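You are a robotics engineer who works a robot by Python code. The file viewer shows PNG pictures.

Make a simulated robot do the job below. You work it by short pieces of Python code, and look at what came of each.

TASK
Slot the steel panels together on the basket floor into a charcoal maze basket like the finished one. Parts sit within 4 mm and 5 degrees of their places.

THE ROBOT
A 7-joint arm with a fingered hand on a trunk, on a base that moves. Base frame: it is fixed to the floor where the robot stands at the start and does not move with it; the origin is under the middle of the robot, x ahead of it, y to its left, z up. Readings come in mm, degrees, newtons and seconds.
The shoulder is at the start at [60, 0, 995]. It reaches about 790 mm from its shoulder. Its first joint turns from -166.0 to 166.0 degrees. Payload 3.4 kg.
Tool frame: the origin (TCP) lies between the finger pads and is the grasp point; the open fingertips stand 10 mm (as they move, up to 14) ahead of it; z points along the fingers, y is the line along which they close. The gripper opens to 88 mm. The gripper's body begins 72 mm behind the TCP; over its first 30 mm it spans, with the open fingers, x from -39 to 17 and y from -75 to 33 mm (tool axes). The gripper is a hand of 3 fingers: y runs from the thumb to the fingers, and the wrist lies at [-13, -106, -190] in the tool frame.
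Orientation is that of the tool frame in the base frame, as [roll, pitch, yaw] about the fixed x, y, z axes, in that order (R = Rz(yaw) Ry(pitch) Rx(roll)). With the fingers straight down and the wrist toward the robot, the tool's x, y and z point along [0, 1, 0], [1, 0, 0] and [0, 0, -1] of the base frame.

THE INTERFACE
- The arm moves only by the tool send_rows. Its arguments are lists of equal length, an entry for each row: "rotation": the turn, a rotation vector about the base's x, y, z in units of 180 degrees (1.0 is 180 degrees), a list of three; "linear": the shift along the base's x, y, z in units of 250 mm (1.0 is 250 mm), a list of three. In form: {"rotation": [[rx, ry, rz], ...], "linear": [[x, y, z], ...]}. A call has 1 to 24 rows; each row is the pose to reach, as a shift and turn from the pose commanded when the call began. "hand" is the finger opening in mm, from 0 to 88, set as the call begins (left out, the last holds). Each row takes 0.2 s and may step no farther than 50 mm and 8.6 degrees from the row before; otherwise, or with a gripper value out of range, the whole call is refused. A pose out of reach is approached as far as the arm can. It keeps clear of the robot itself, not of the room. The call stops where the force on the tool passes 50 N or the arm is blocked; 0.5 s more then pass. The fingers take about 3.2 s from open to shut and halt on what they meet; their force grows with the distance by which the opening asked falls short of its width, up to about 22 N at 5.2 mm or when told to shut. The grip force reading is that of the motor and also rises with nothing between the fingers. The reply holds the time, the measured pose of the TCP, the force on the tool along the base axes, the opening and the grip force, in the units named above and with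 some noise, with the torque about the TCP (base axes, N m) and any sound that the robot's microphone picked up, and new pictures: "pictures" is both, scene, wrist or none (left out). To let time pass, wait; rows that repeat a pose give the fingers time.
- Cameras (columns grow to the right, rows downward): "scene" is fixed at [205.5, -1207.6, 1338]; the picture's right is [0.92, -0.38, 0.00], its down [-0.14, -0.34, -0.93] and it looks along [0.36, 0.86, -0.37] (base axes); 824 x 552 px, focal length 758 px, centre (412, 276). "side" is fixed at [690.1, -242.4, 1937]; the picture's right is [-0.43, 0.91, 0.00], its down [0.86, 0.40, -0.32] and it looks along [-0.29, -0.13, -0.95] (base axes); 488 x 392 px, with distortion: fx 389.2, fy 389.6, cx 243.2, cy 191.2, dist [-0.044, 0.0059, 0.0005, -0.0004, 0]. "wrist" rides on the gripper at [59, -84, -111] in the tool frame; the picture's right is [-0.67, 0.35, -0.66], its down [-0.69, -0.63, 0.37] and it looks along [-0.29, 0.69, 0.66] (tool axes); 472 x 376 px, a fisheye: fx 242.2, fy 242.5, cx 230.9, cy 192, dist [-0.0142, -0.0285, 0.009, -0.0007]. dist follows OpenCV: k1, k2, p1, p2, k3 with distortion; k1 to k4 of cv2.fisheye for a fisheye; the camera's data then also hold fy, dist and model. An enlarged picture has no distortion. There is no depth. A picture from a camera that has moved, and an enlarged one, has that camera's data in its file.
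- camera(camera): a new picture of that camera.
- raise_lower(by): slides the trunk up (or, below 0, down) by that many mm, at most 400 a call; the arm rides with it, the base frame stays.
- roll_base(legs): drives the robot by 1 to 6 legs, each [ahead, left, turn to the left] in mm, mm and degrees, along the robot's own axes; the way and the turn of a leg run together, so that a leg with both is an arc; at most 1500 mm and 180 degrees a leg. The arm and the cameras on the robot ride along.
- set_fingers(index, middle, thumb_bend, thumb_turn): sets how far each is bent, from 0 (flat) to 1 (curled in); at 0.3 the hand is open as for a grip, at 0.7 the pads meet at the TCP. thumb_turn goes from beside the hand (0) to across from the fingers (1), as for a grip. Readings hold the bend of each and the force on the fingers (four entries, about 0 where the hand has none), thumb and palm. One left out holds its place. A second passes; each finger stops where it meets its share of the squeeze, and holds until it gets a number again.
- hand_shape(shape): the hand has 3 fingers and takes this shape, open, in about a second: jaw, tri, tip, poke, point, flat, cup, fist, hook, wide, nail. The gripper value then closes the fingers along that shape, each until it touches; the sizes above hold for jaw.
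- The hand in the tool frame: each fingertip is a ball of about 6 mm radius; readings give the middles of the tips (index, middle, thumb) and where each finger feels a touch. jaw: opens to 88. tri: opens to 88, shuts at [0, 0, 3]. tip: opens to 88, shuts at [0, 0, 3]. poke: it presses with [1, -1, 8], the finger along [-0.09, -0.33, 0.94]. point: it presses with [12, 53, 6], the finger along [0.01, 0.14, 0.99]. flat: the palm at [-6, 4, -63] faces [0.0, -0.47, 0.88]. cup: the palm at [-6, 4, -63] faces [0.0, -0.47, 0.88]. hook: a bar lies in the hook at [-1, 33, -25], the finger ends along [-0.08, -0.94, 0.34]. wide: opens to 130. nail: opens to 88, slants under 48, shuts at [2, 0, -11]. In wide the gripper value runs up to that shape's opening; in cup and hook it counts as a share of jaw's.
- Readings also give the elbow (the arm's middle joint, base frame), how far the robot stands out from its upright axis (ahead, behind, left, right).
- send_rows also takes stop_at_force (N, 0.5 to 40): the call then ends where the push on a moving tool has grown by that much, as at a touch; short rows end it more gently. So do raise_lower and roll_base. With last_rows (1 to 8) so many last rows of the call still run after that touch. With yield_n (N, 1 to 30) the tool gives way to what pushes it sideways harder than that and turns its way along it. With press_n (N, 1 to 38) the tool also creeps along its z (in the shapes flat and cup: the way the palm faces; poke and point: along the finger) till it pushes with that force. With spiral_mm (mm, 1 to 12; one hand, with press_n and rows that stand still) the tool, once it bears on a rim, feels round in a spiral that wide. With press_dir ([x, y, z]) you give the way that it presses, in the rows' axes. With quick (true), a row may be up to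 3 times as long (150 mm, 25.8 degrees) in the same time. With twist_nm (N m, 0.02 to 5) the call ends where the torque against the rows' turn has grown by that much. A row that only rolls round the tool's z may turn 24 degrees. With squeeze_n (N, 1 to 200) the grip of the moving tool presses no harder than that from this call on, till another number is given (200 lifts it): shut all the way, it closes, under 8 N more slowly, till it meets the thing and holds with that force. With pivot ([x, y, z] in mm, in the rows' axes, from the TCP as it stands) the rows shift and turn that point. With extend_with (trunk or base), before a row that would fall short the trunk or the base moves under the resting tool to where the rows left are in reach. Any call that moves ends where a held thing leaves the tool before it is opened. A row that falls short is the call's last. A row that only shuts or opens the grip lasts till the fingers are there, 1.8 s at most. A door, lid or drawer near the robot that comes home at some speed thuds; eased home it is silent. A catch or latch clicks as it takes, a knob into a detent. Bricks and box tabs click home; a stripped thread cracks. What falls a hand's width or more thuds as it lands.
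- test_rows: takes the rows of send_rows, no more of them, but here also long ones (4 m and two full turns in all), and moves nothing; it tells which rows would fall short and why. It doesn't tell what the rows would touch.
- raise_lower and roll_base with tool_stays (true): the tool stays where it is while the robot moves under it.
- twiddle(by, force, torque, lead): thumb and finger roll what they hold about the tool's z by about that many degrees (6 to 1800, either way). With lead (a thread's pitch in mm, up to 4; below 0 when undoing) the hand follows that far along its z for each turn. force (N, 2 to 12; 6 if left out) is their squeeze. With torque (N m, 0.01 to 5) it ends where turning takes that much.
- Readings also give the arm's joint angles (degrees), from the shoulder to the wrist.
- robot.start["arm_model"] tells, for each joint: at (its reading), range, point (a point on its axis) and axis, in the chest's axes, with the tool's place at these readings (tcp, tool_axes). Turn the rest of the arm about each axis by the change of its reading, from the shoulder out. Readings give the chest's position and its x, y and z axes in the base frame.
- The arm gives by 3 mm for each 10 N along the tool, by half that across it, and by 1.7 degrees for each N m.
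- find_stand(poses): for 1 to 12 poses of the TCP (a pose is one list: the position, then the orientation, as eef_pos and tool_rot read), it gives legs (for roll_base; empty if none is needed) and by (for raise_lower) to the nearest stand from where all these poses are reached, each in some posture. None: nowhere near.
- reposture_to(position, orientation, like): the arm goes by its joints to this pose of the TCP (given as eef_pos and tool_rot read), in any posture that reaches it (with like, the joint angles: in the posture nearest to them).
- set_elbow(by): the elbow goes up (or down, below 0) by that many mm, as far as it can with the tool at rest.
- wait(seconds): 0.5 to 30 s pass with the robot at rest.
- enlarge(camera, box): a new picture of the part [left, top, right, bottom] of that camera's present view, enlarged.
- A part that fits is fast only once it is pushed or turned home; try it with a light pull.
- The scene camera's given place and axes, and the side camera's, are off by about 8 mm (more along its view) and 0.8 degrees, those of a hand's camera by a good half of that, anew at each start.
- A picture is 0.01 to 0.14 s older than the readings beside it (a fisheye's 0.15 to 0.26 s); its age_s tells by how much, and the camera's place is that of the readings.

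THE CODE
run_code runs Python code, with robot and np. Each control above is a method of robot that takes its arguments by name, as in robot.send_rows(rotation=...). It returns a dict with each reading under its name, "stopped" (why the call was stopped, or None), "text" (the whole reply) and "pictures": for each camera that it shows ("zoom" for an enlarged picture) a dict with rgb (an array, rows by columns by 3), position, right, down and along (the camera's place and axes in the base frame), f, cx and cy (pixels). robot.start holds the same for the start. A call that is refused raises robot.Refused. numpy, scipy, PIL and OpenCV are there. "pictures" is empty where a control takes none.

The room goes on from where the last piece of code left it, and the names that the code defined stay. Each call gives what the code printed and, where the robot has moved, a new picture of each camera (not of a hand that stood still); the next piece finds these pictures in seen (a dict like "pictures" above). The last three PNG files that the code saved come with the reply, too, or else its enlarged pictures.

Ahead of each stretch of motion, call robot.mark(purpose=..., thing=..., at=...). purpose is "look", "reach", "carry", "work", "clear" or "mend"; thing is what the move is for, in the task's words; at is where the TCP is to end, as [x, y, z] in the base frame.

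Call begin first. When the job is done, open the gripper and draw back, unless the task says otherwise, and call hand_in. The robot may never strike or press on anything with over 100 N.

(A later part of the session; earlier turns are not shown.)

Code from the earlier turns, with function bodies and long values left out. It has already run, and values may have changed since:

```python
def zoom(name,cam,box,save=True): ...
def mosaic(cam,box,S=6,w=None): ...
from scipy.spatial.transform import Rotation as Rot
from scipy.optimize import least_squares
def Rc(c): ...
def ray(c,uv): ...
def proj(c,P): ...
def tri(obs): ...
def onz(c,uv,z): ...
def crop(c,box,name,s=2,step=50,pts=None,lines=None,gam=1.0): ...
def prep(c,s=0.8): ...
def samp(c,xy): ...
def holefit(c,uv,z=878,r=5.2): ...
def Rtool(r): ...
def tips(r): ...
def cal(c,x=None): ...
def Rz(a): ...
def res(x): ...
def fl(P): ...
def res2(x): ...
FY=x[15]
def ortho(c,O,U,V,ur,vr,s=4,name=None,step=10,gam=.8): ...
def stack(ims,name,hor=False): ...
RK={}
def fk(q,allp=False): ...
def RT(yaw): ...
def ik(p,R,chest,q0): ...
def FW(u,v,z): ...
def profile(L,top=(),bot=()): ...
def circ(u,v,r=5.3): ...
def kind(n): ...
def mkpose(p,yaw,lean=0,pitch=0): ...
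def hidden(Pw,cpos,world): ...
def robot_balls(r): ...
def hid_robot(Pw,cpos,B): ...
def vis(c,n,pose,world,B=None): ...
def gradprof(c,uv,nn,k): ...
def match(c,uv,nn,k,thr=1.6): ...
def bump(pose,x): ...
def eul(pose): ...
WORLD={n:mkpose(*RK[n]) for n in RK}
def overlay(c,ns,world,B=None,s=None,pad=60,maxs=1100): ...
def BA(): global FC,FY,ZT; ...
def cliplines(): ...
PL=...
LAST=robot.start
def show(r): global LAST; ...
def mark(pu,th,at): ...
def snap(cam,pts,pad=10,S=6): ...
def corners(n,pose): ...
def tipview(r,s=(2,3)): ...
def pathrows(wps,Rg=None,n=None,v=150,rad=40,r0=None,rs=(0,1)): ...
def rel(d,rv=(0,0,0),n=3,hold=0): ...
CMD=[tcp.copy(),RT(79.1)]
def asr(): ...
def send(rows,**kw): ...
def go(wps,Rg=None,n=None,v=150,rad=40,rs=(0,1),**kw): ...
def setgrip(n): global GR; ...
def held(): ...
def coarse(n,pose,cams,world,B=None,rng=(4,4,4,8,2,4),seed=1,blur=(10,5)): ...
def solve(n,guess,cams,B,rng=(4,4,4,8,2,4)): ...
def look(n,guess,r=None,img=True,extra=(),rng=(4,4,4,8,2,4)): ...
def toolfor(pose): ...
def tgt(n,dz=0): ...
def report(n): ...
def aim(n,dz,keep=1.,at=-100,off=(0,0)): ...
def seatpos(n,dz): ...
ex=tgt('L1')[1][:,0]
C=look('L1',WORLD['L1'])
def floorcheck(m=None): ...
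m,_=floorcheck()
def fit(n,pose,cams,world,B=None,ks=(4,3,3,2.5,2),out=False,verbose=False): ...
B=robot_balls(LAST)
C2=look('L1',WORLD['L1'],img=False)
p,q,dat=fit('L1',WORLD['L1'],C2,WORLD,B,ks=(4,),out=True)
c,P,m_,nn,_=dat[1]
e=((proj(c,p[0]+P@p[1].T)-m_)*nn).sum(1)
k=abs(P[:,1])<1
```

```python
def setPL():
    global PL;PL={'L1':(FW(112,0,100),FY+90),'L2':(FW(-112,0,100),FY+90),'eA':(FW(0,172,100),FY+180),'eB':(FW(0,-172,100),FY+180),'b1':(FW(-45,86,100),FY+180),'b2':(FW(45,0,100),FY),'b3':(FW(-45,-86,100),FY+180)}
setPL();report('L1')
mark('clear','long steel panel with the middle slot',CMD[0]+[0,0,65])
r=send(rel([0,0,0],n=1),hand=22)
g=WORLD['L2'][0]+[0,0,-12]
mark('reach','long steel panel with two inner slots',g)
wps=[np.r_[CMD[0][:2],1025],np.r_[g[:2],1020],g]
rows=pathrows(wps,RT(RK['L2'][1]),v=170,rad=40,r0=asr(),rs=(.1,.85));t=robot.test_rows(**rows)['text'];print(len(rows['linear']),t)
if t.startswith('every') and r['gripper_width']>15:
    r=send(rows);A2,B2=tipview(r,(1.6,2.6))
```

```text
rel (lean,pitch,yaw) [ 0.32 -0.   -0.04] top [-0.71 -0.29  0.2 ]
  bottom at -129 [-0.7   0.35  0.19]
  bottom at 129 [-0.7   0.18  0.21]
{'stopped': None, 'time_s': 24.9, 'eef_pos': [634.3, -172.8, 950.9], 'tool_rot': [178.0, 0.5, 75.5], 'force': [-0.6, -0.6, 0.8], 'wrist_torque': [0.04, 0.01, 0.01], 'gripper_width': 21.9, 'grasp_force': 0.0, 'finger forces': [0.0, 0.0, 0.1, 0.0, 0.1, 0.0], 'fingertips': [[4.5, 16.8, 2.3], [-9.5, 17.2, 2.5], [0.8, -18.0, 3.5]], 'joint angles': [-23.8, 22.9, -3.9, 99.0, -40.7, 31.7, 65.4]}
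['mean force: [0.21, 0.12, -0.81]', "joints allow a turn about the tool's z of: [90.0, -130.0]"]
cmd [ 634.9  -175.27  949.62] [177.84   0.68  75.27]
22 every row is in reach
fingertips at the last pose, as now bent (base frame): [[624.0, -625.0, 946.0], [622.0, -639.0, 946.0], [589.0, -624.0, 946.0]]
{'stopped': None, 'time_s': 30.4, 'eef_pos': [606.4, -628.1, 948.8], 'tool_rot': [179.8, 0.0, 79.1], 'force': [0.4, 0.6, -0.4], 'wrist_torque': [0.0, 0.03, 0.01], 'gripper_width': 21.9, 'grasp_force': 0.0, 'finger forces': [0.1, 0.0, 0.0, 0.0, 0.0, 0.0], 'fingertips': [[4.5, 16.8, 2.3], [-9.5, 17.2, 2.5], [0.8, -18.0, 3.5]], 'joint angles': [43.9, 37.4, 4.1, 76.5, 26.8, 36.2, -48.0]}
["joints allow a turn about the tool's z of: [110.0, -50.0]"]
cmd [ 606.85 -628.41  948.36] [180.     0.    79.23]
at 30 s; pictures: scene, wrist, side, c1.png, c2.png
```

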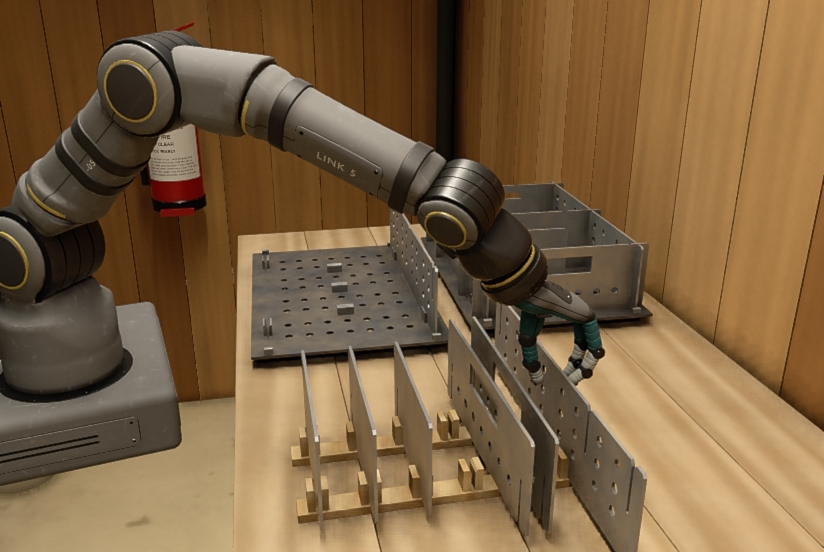

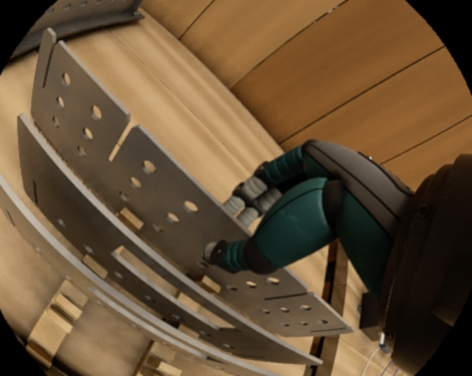

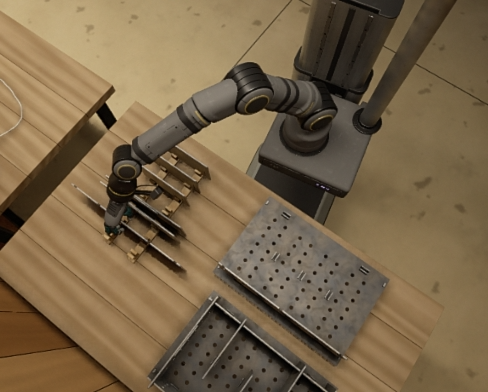

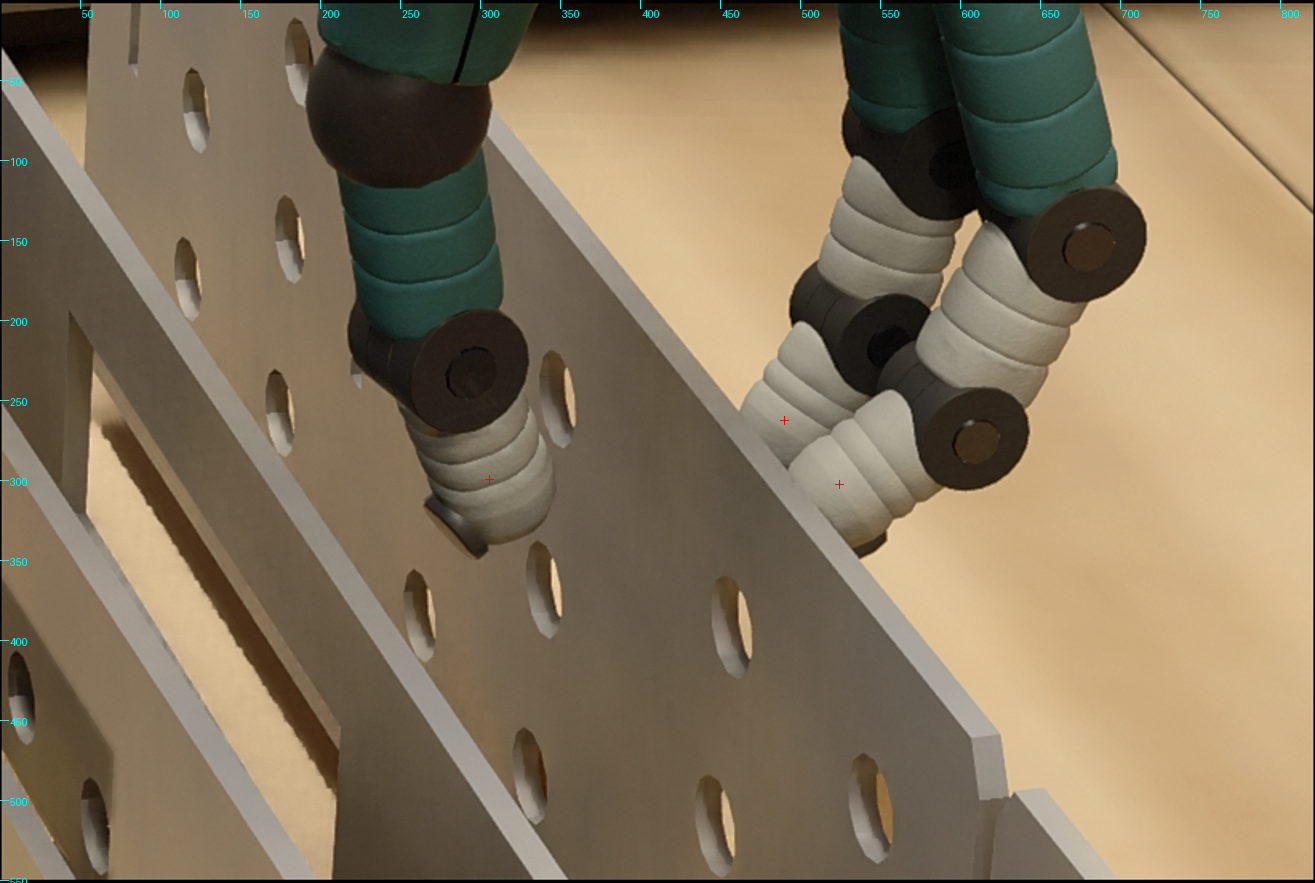

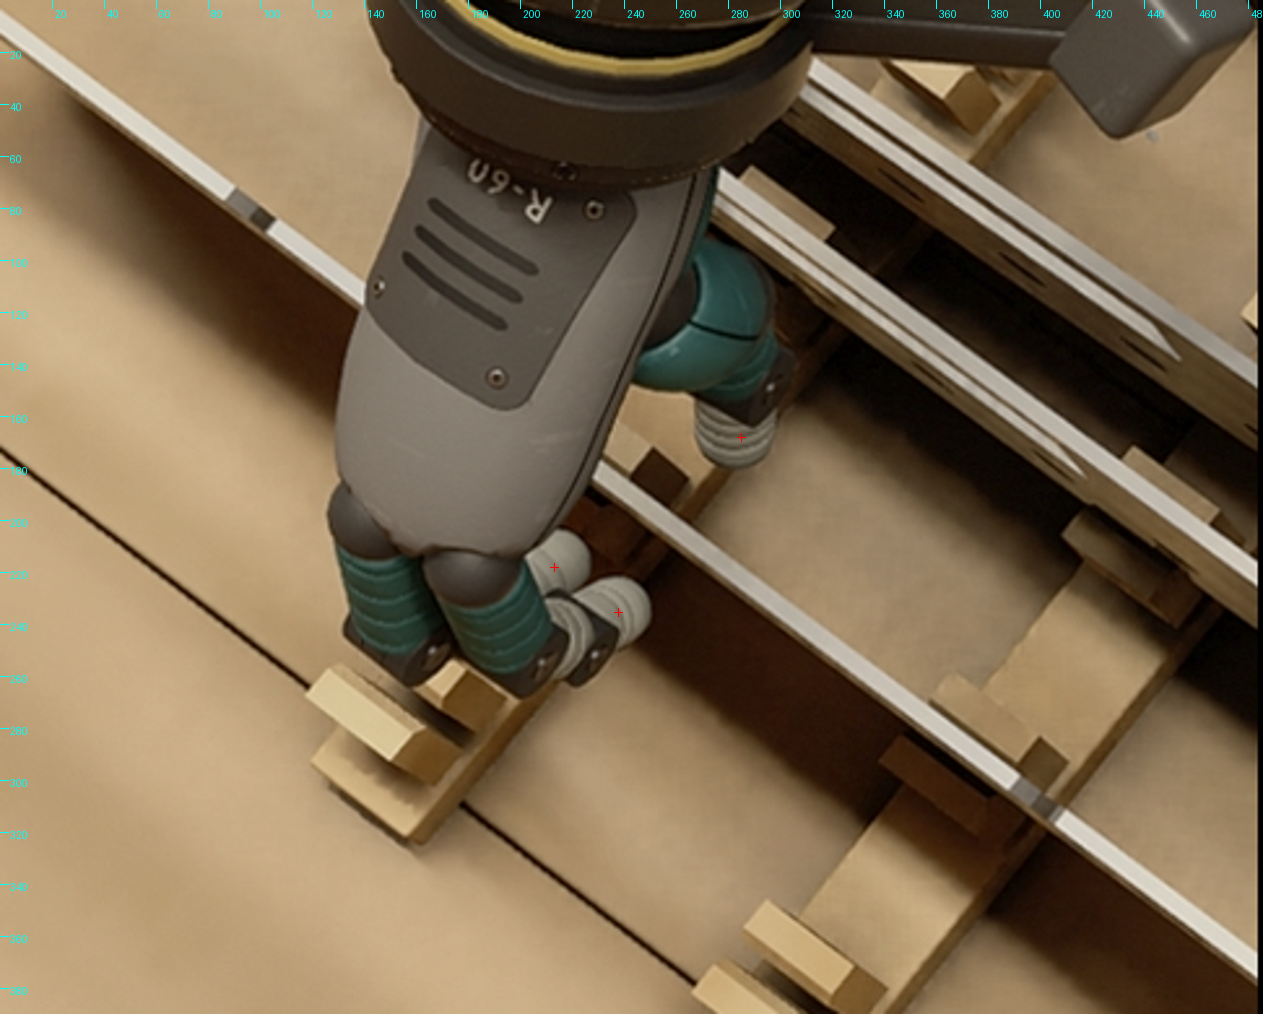

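```python
W=WORLD['L2']
for a,b in(((490,479),(735,427)),((843,486),(554,563))):
    P,e=tri([(A2,np.array(a)/1.6-.2),(B2,np.array(b)/2.6-.3)]);print((P-W[0])@W[1],e)
def ontool(c,uv,x):
    d=ray(c,uv)@CMD[1];o=(c['position']-CMD[0])@CMD[1];return o+d*(x-o[0])/d[0]
for k,uv,x in(('midDIP',(976,440),-18),('midPIP',(1088,246),-21),('idxDIP',(890,345),0),('idxPIP',(950,165),2),('thIP',(472,372),-6)):print(k,ontool(A2,np.array(uv)/1.6,x))
r=send(rel([0,0,0],n=1),hand=0)
setgrip('L2')
mark('carry','long steel panel with two inner slots',PL['L2'][0]+[0,0,-12])
if r['grasp_force']>18 and min(r['finger forces'][0],r['finger forces'][1])>2:
    r=go([CMD[0]+[0,0,38]],n=7);C=look('L2',held())
```

```text
[ -0.61  19.18 -14.02] [0.026573807118873326, 0.02657380711895889]
[ -9.89 -16.47 -13.85] [0.3049690441514379, 0.3049690441513125]
midDIP [-18.    27.51  -6.8 ]
midPIP [-21.    36.43 -30.15]
idxDIP [ 0.   25.48 -8.77]
idxPIP [  2.    31.43 -28.62]
thIP [ -6.   -24.15 -14.18]
{'stopped': None, 'time_s': 31.8, 'eef_pos': [606.3, -628.0, 948.5], 'tool_rot': [179.9, 0.0, 79.1], 'force': [0.5, 0.5, 0.5], 'wrist_torque': [0.0, -0.03, 0.02], 'gripper_width': 0.0, 'grasp_force': 22.5, 'finger forces': [14.9, 7.0, 0.0, 0.1, 21.4, 0.1], 'fingertips': [[4.4, 3.4, 3.6], [-10.7, 5.1, 2.9], [0.0, -5.1, 3.4]], 'joint angles': [43.9, 37.4, 4.0, 76.5, 26.8, 36.2, -48.0]}
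['mean force: [0.19, 0.12, 0.09]', 'touch: [[4.9, 1.5, 4.6], [-10.0, 0.6, 3.0], [0.1, -2.4, 3.0]]', "joints allow a turn about the tool's z of: [110.0, -50.0]"]
cmd [ 606.85 -628.41  948.36] [180.     0.    79.23]
{'stopped': None, 'time_s': 33.6, 'eef_pos': [606.2, -628.3, 987.9], 'tool_rot': [-179.8, -0.1, 79.3], 'force': [0.1, -0.6, -8.6], 'wrist_torque': [-0.02, -0.01, -0.02], 'gripper_width': 0.0, 'grasp_force': 22.1, 'finger forces': [13.7, 7.3, 0.0, 0.0, 20.9, 0.1], 'fingertips': [[4.8, 5.3, 4.3], [-6.7, 4.9, 3.8], [0.0, -5.1, 3.4]], 'joint angles': [42.5, 35.3, 2.2, 72.3, 24.6, 42.5, -44.0]}
['touch: [[5.1, 1.7, 3.6], [-6.4, 2.1, 2.4], [0.3, -1.2, 3.8]]', "joints allow a turn about the tool's z of: [100.0, -40.0]"]
cmd [ 606.85 -628.41  986.36] [180.     0.    79.23]
L2 [ 607.54 -628.48  998.15] [ 2.02  0.77 79.95] ([(668, 774), (651, 734)], 0.29, array([ 0.7 ,  0.2 , -0.04,  0.44]))
at 34 s; pictures: scene, wrist, side, c1.png
```

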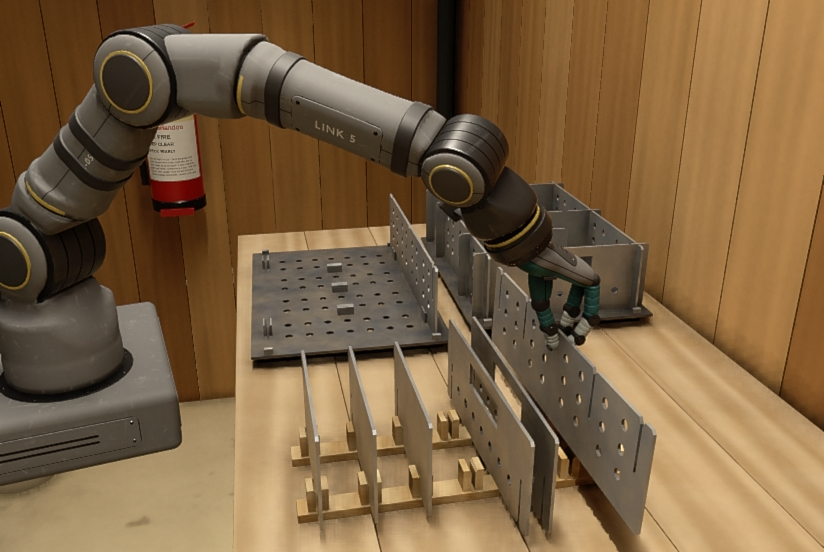

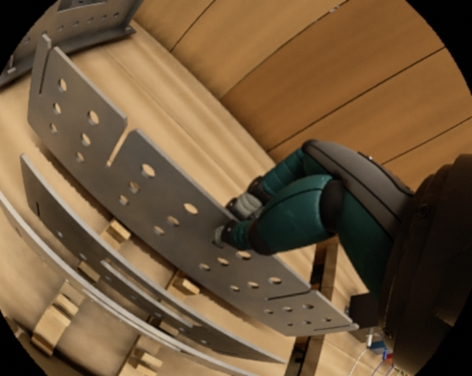

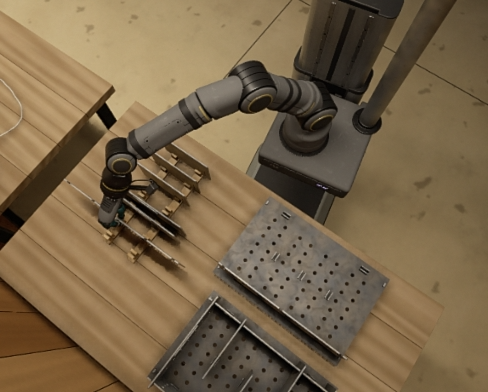

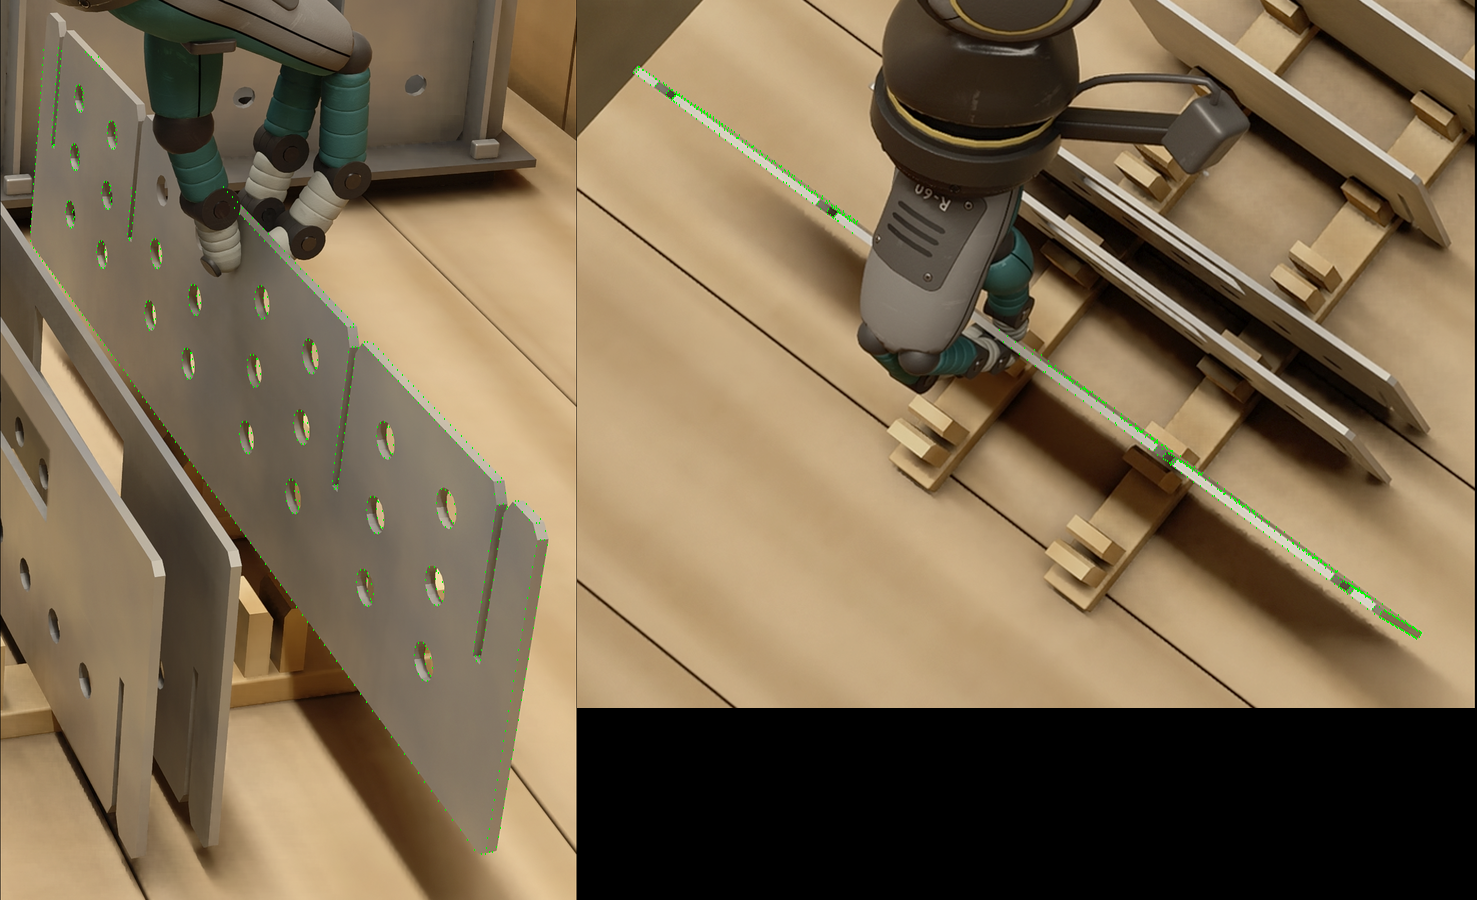

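```python
setgrip('L2');p,R=aim('L2',27)
R=RT(asr()['tool_rot'][2]+PL['L2'][1]-eul(WORLD['L2'])[2])
wps=[np.r_[CMD[0][:2],1108],np.r_[p[:2],1088],p]
rows=pathrows(wps,R,v=150,rad=55,r0=asr(),rs=(.1,.85));t=robot.test_rows(**rows)['text'];print(len(rows['linear']),t)
t2=robot.test_rows(**pathrows(wps[:2]+[p+[0,0,-30]],R,v=150,rad=55,r0=asr(),rs=(.1,.85)))['text'];print(t2)
if t.startswith('every') and t2.startswith('every'):
    r=send(rows);C=look('L2',held(),extra=corners('L2',tgt('L2')));report('L2')
```

```text
24 every row is in reach
fingertips at the last pose, as now bent (base frame): [[423.0, -125.0, 981.0], [420.0, -136.0, 982.0], [412.0, -127.0, 982.0]]
every row is in reach
fingertips at the last pose, as now bent (base frame): [[423.0, -125.0, 951.0], [420.0, -136.0, 952.0], [412.0, -127.0, 952.0]]
{'stopped': None, 'time_s': 39.2, 'eef_pos': [417.5, -128.2, 985.0], 'tool_rot': [-180.0, 0.2, 77.4], 'force': [0.7, 0.7, -8.7], 'wrist_torque': [0.01, -0.03, 0.03], 'gripper_width': 0.0, 'grasp_force': 21.9, 'finger forces': [13.9, 8.0, 0.1, 0.0, 21.7, 0.0], 'fingertips': [[6.6, 5.6, 4.4], [-8.2, 4.8, 2.9], [0.4, -4.9, 3.0]], 'joint angles': [22.3, -29.8, 58.6, 134.7, -4.6, 37.0, 54.1]}
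['touch: [[5.2, 2.2, 4.2], [-7.3, 1.4, 2.9], [1.2, -2.6, 2.7]]', "joints allow a turn about the tool's z of: [0.0, -210.0]"]
cmd [ 417.16 -129.71  984.5 ] [180.     0.    77.53]
L2 [ 418.18 -126.75  996.12] [ 2.27  0.55 74.83] ([(549, 647), (789, 802)], 0.22, array([ 0.73,  0.26, -0.11,  0.05]))
 rel (lean,pitch,yaw) [ 2.27  0.55 -3.41] top [ 3.21 -3.23 26.78]
  bottom at -129 [ 2.73  8.46 28.09]
  bottom at 129 [ 2.26 -6.9  25.63]
at 39 s; pictures: scene, wrist, side, c1.png
```

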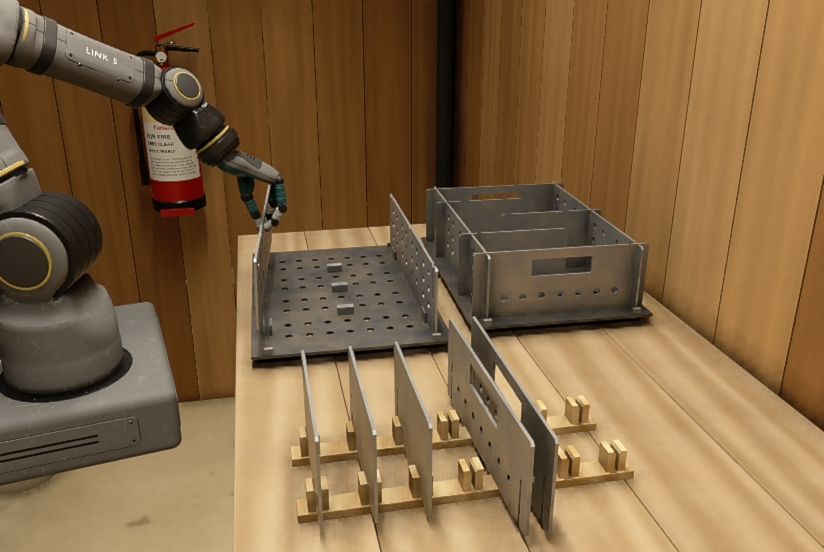

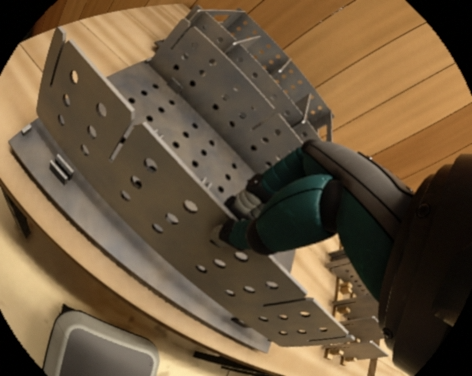

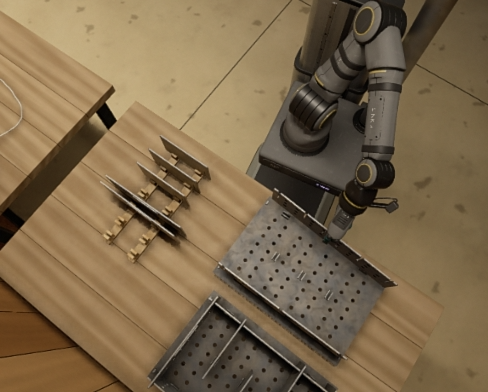

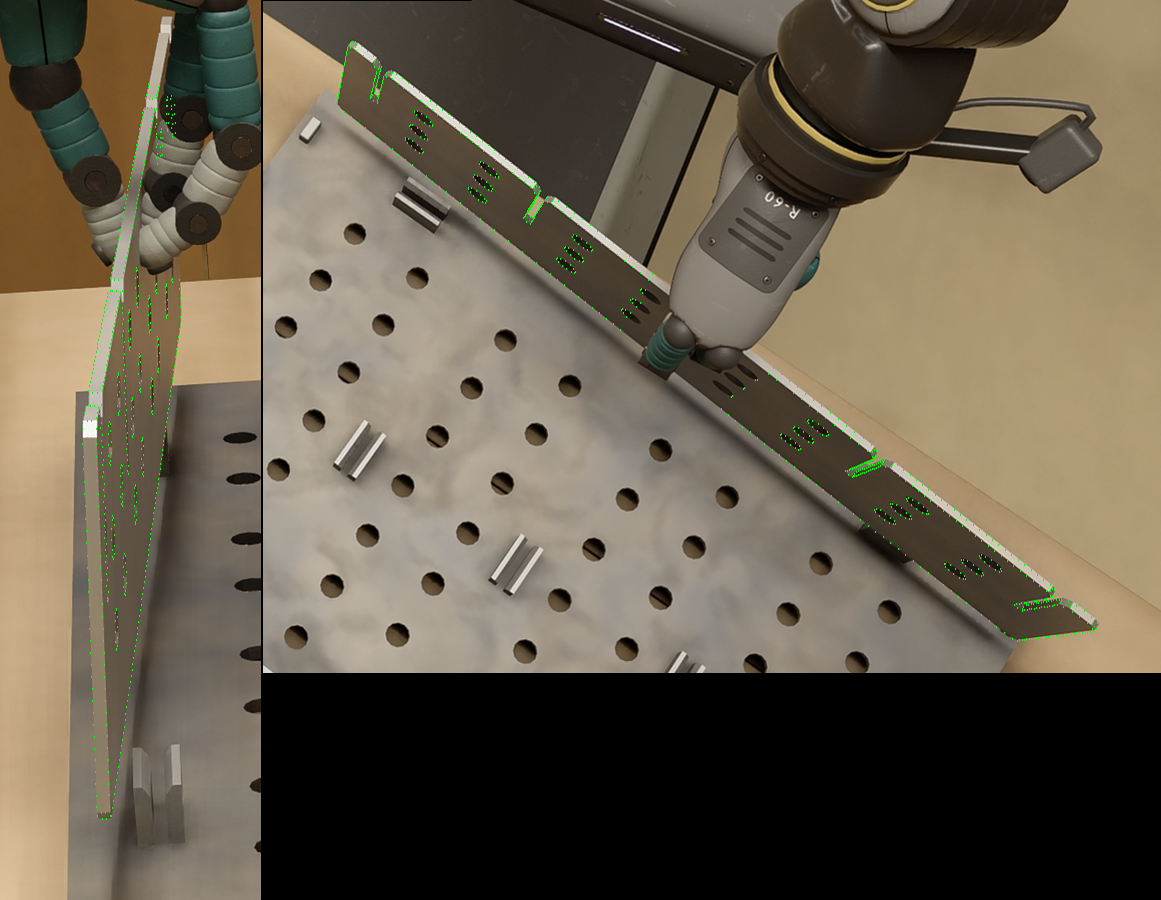

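```python
def aim(n,dz,keep=1.,at=-100,off=(0,0),kp=1.):
    tp,tR=tgt(n,dz);e=Rot.from_matrix(tR.T@held()[1]).as_euler('xyz',degrees=True)
    R=tR@Rot.from_euler('xyz',[e[0]*keep,e[1]*kp,0],degrees=True).as_matrix();v=np.array([0,0,at])
    return toolfor((tp+tR@(v+[off[0],off[1],0])-R@v,R))
setgrip('L2');p,R=aim('L2',20.5,off=(-.4,0))
r=go([p],R,n=6);C=look('L2',held(),extra=corners('L2',tgt('L2')));report('L2')
```

```text
{'stopped': None, 'time_s': 40.8, 'eef_pos': [415.5, -131.9, 980.0], 'tool_rot': [-179.9, 0.0, 81.1], 'force': [0.1, -0.3, -7.3], 'wrist_torque': [-0.01, 0.02, -0.02], 'gripper_width': 0.0, 'grasp_force': 21.8, 'finger forces': [14.2, 7.6, 0.1, 0.0, 21.6, 0.0], 'fingertips': [[6.6, 5.6, 4.4], [-8.1, 4.4, 3.7], [0.4, -4.9, 3.0]], 'joint angles': [19.6, -28.8, 55.4, 137.0, -4.7, 33.5, 50.1]}
['touch: [[6.3, 2.0, 3.9], [-6.9, 0.8, 3.4], [0.7, -1.5, 2.9]]', "joints allow a turn about the tool's z of: [0.0, -200.0]"]
cmd [ 417.51 -132.51  978.14] [180.     0.    80.94]
L2 [ 418.41 -131.01  989.82] [ 2.68 -1.07 78.23] ([(650, 710), (783, 805)], 0.16, array([ 0.68,  0.13, -0.03, -0.13]))
 rel (lean,pitch,yaw) [ 2.68 -1.07 -0.01] top [-0.92 -4.32 20.47]
  bottom at -129 [ 0.98  0.38 18.19]
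  bottom at 129 [ 0.93  0.33 23.01]
at 41 s; pictures: scene, wrist, side, c1.png
```

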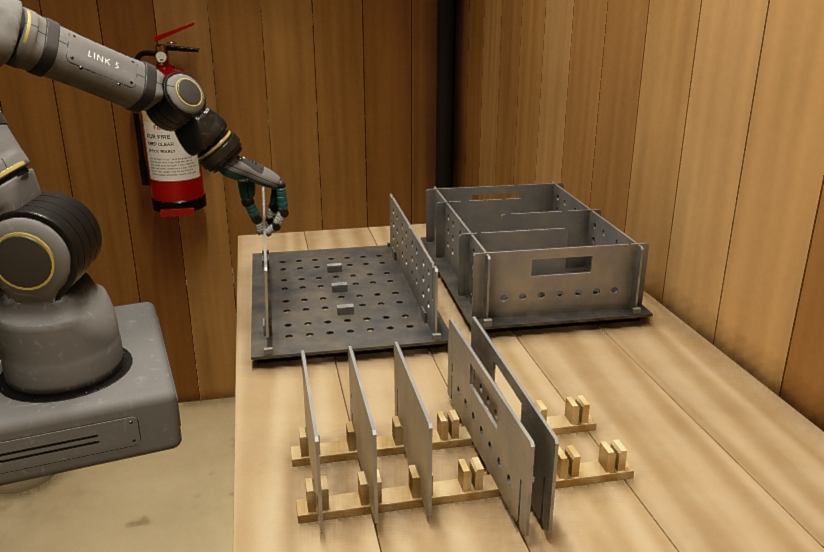

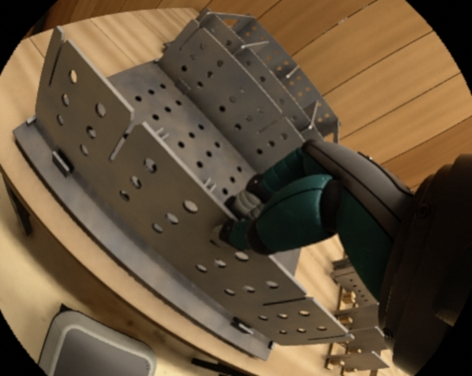

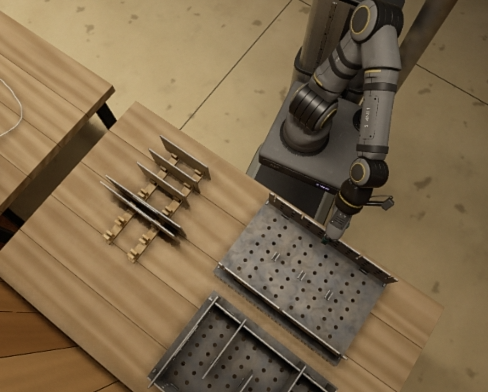

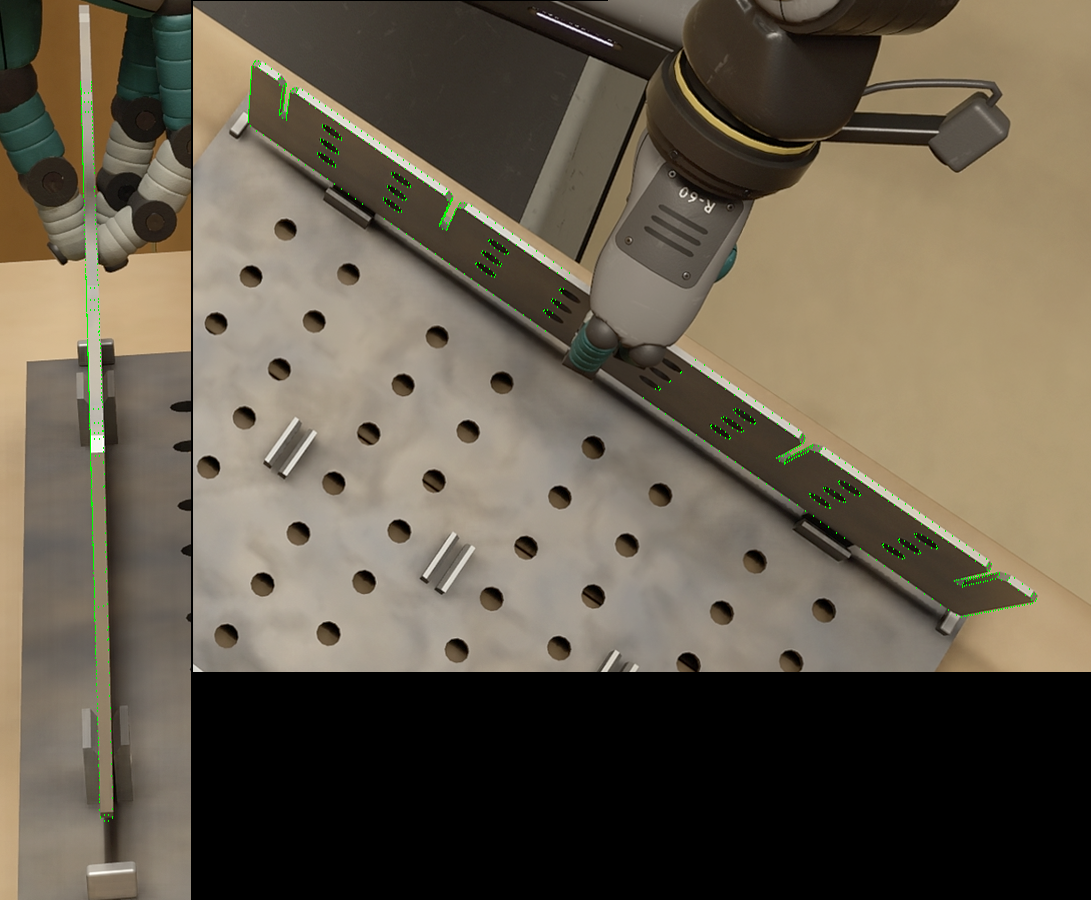

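```python
setgrip('L2')
r=go([CMD[0]+[0,0,-9]-0.3*tgt('L2')[1][:,1],seatpos('L2',-2)-0.3*ex],n=11,stop_at_force=10)
C=look('L2',tgt('L2'));report('L2')
```

```text
{'stopped': "stopped in row 11: the force on the tool changed by as much as was asked; the commanded pose now lies on the row's line, as far along as the tool got", 'time_s': 43.8, 'eef_pos': [413.6, -130.7, 960.3], 'tool_rot': [-179.9, -0.1, 81.1], 'force': [0.4, -0.8, -4.0], 'wrist_torque': [0.01, -0.01, 0.02], 'gripper_width': 0.0, 'grasp_force': 21.8, 'finger forces': [13.1, 9.1, 0.0, 0.0, 21.9, 0.0], 'fingertips': [[5.0, 5.3, 3.9], [-8.7, 4.5, 3.2], [0.7, -4.3, 3.0]], 'joint angles': [22.4, -28.1, 59.8, 139.0, -5.6, 30.1, 53.1]}
['touch: [[5.9, 2.4, 3.9], [-7.8, 1.4, 2.9], [0.1, -1.8, 2.9]]', "joints allow a turn about the tool's z of: [0.0, -260.0]", "stopped in row 11: the force on the tool changed by as much as was asked; the commanded pose now lies on the row's line, as far along as the tool got"]
cmd [ 413.6 -130.7  960.3] [-179.9   -0.1   81.1]
L2 [ 415.81 -130.29  971.77] [ 1.11 -0.8  78.24] ([(501, 679), (775, 804)], 0.18, array([ 0.29, -0.17,  0.03,  0.08]))
 rel (lean,pitch,yaw) [ 1.11 -0.8  -0.  ] top [-0.74 -1.62  2.43]
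  bottom at -129 [0.66 0.32 0.67]
  bottom at 129 [0.63 0.32 4.25]
at 44 s; pictures: scene, wrist, side, c1.png
```

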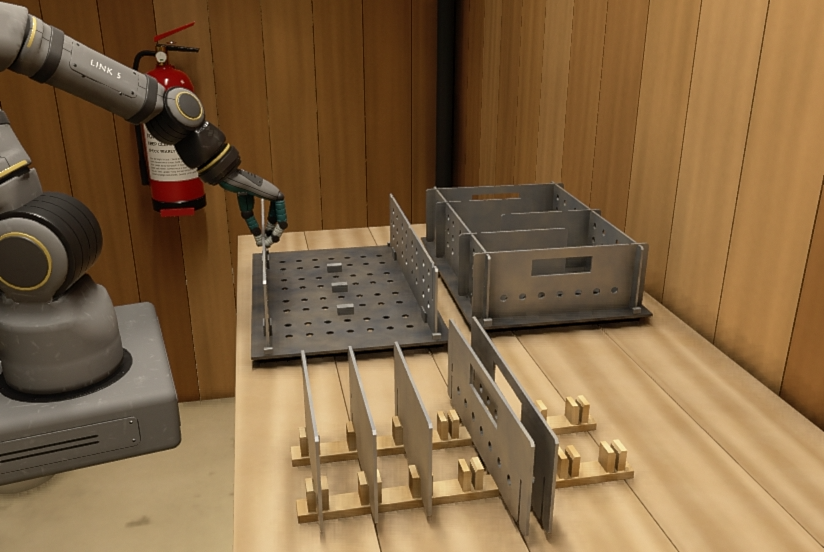

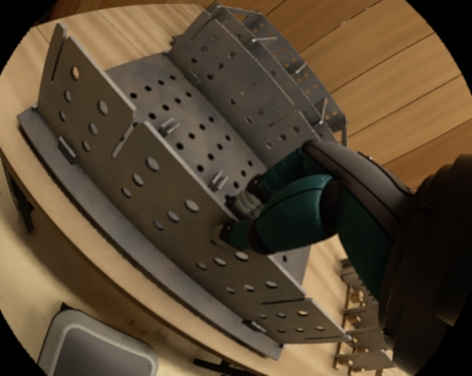

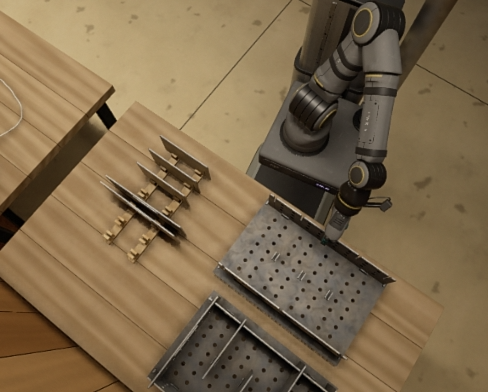

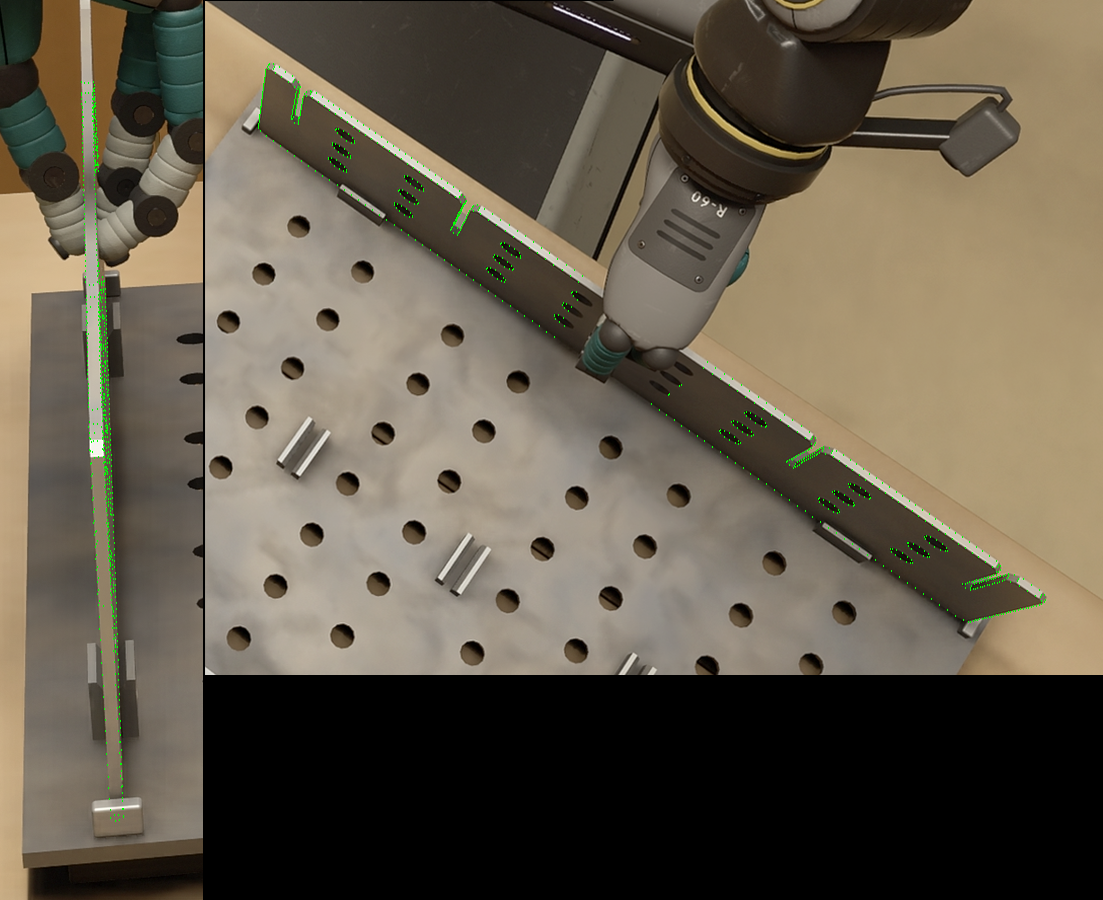

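```python
mark('work','long steel panel with two inner slots',CMD[0]+[0,0,-3])
ex,ey=tgt('L2')[1][:,0],tgt('L2')[1][:,1]
r=go([CMD[0]-1.0*ex+0.7*ey,CMD[0]-.6*ex+1.4*ey+[0,0,-3]],n=5,stop_at_force=10)
C=look('L2',tgt('L2'));report('L2')
```

```text
{'stopped': None, 'time_s': 45.0, 'eef_pos': [414.2, -129.9, 958.4], 'tool_rot': [-179.9, 0.0, 81.1], 'force': [0.8, 1.0, -2.7], 'wrist_torque': [0.0, -0.02, 0.01], 'gripper_width': 0.0, 'grasp_force': 22.2, 'finger forces': [14.7, 7.9, 0.0, 0.0, 22.5, 0.0], 'fingertips': [[5.0, 5.3, 3.9], [-8.7, 4.5, 3.2], [0.9, -4.9, 3.0]], 'joint angles': [22.7, -28.0, 60.2, 139.3, -5.7, 29.6, 53.3]}
['touch: [[4.8, 1.5, 4.4], [-6.9, 1.8, 3.2], [0.8, -0.5, 2.6]]', "joints allow a turn about the tool's z of: [0.0, -260.0]"]
cmd [ 412.11 -131.    957.3 ] [-179.9   -0.1   81.1]
L2 [ 415.46 -130.06  969.26] [ 0.88 -0.   78.24] ([(532, 696), (775, 800)], 0.18, array([ 0.26, -0.17,  0.06,  0.07]))
 rel (lean,pitch,yaw) [ 0.88 -0.   -0.  ] top [-0.59 -1.23 -0.08]
  bottom at -129 [-0.59  0.3  -0.07]
  bottom at 129 [-0.59  0.3  -0.07]
at 45 s; pictures: scene, wrist, side, c1.png
```

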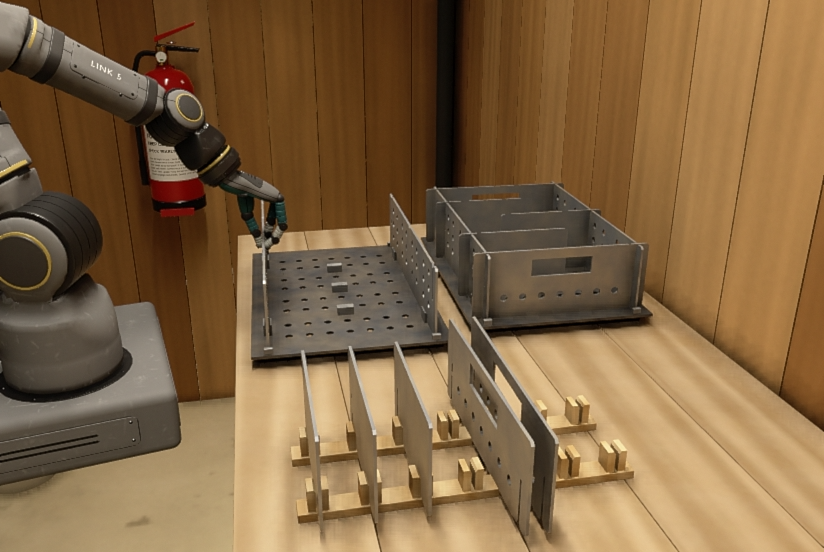

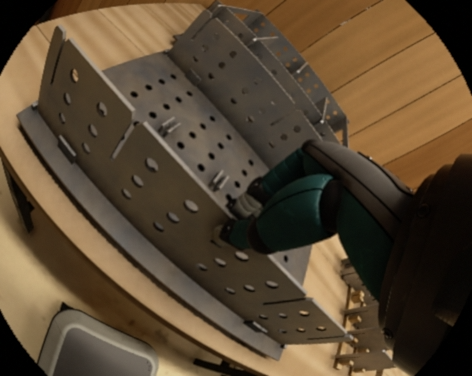

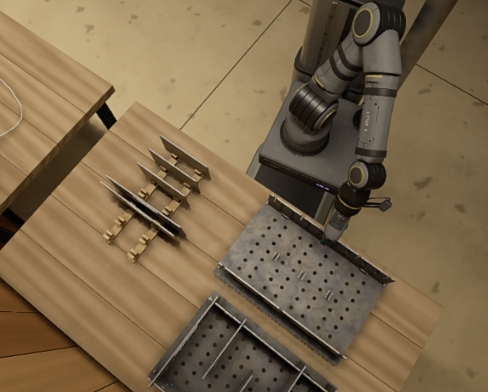

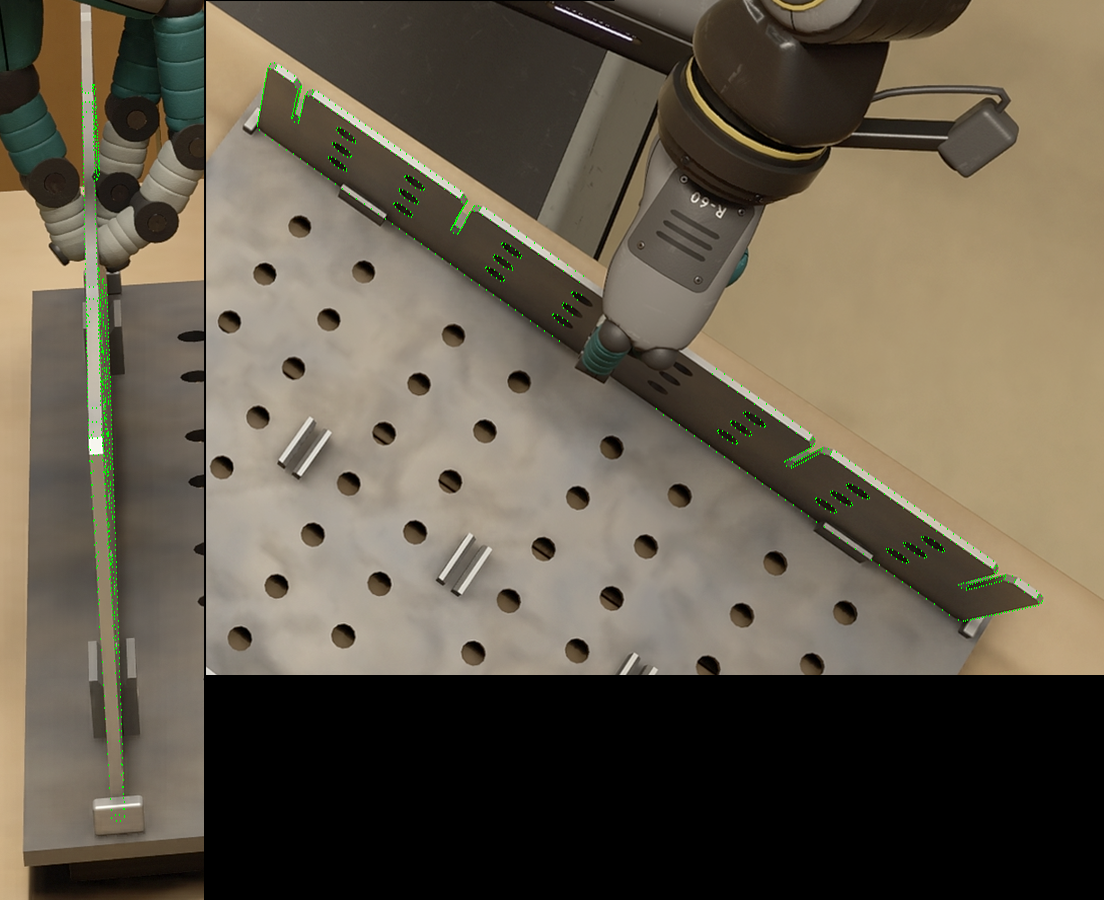

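```python
PL['eB']=(FW(0,172-.6,100),FY+180);PL['eA']=(FW(0,-172-.6,100),FY+180)
mark('clear','long steel panel with two inner slots',CMD[0]+[0,0,65])
r=send(rel([0,0,0],n=1),hand=14)
CMD[0]=np.array(r['eef_pos'])+[.5,-.7,-1];CMD[1]=RT(80.94)
W=WORLD['eB'];g=W[0]-3*W[1][:,1]+[0,0,18]
mark('reach','steel end panel in the rack',W[0]+[0,0,-5])
wps=[np.r_[CMD[0][:2],1030],np.r_[g[:2],1025],g]
rows=pathrows(wps,RT(RK['eB'][1]),v=170,rad=35,r0=asr(),rs=(.1,.85));t=robot.test_rows(**rows)['text'];print(len(rows['linear']),t)
if t.startswith('every') and r['gripper_width']>11:
    r=send(rows);A2,B2=tipview(r,(1.6,2.6))
```

```text
{'stopped': None, 'time_s': 47.3, 'eef_pos': [413.9, -130.4, 958.5], 'tool_rot': [-179.9, -0.1, 81.1], 'force': [0.5, -0.3, 0.4], 'wrist_torque': [0.0, -0.01, 0.03], 'gripper_width': 14.0, 'grasp_force': 0.1, 'finger forces': [0.0, 0.0, 0.1, 0.0, 0.1, 0.1], 'fingertips': [[4.9, 13.5, 4.2], [-8.8, 13.2, 2.8], [0.0, -14.1, 1.4]], 'joint angles': [22.6, -28.0, 60.2, 139.3, -5.7, 29.7, 53.3]}
['mean force: [0.08, 0.87, -1.48]', "joints allow a turn about the tool's z of: [0.0, -260.0]"]
cmd [ 412.11 -131.    957.3 ] [-179.9   -0.1   81.1]
23 every row is in reach
fingertips at the last pose, as now bent (base frame): [[573.0, -617.0, 973.0], [571.0, -631.0, 974.0], [546.0, -617.0, 974.0]]
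{'stopped': None, 'time_s': 53.3, 'eef_pos': [559.9, -620.5, 977.9], 'tool_rot': [179.9, 0.2, 79.1], 'force': [-0.2, 0.2, -0.6], 'wrist_torque': [-0.02, -0.02, -0.02], 'gripper_width': 14.0, 'grasp_force': 0.0, 'finger forces': [0.1, 0.1, 0.0, 0.0, 0.0, 0.0], 'fingertips': [[4.9, 13.5, 4.2], [-8.8, 13.2, 2.8], [0.2, -13.9, 2.7]], 'joint angles': [25.8, 28.1, -24.1, 88.0, 47.9, 42.7, -62.9]}
["joints allow a turn about the tool's z of: [130.0, -60.0]"]
cmd [ 560.77 -619.59  978.36] [-180.      0.     79.24]
at 53 s; pictures: scene, wrist, side, c1.png, c2.png
```

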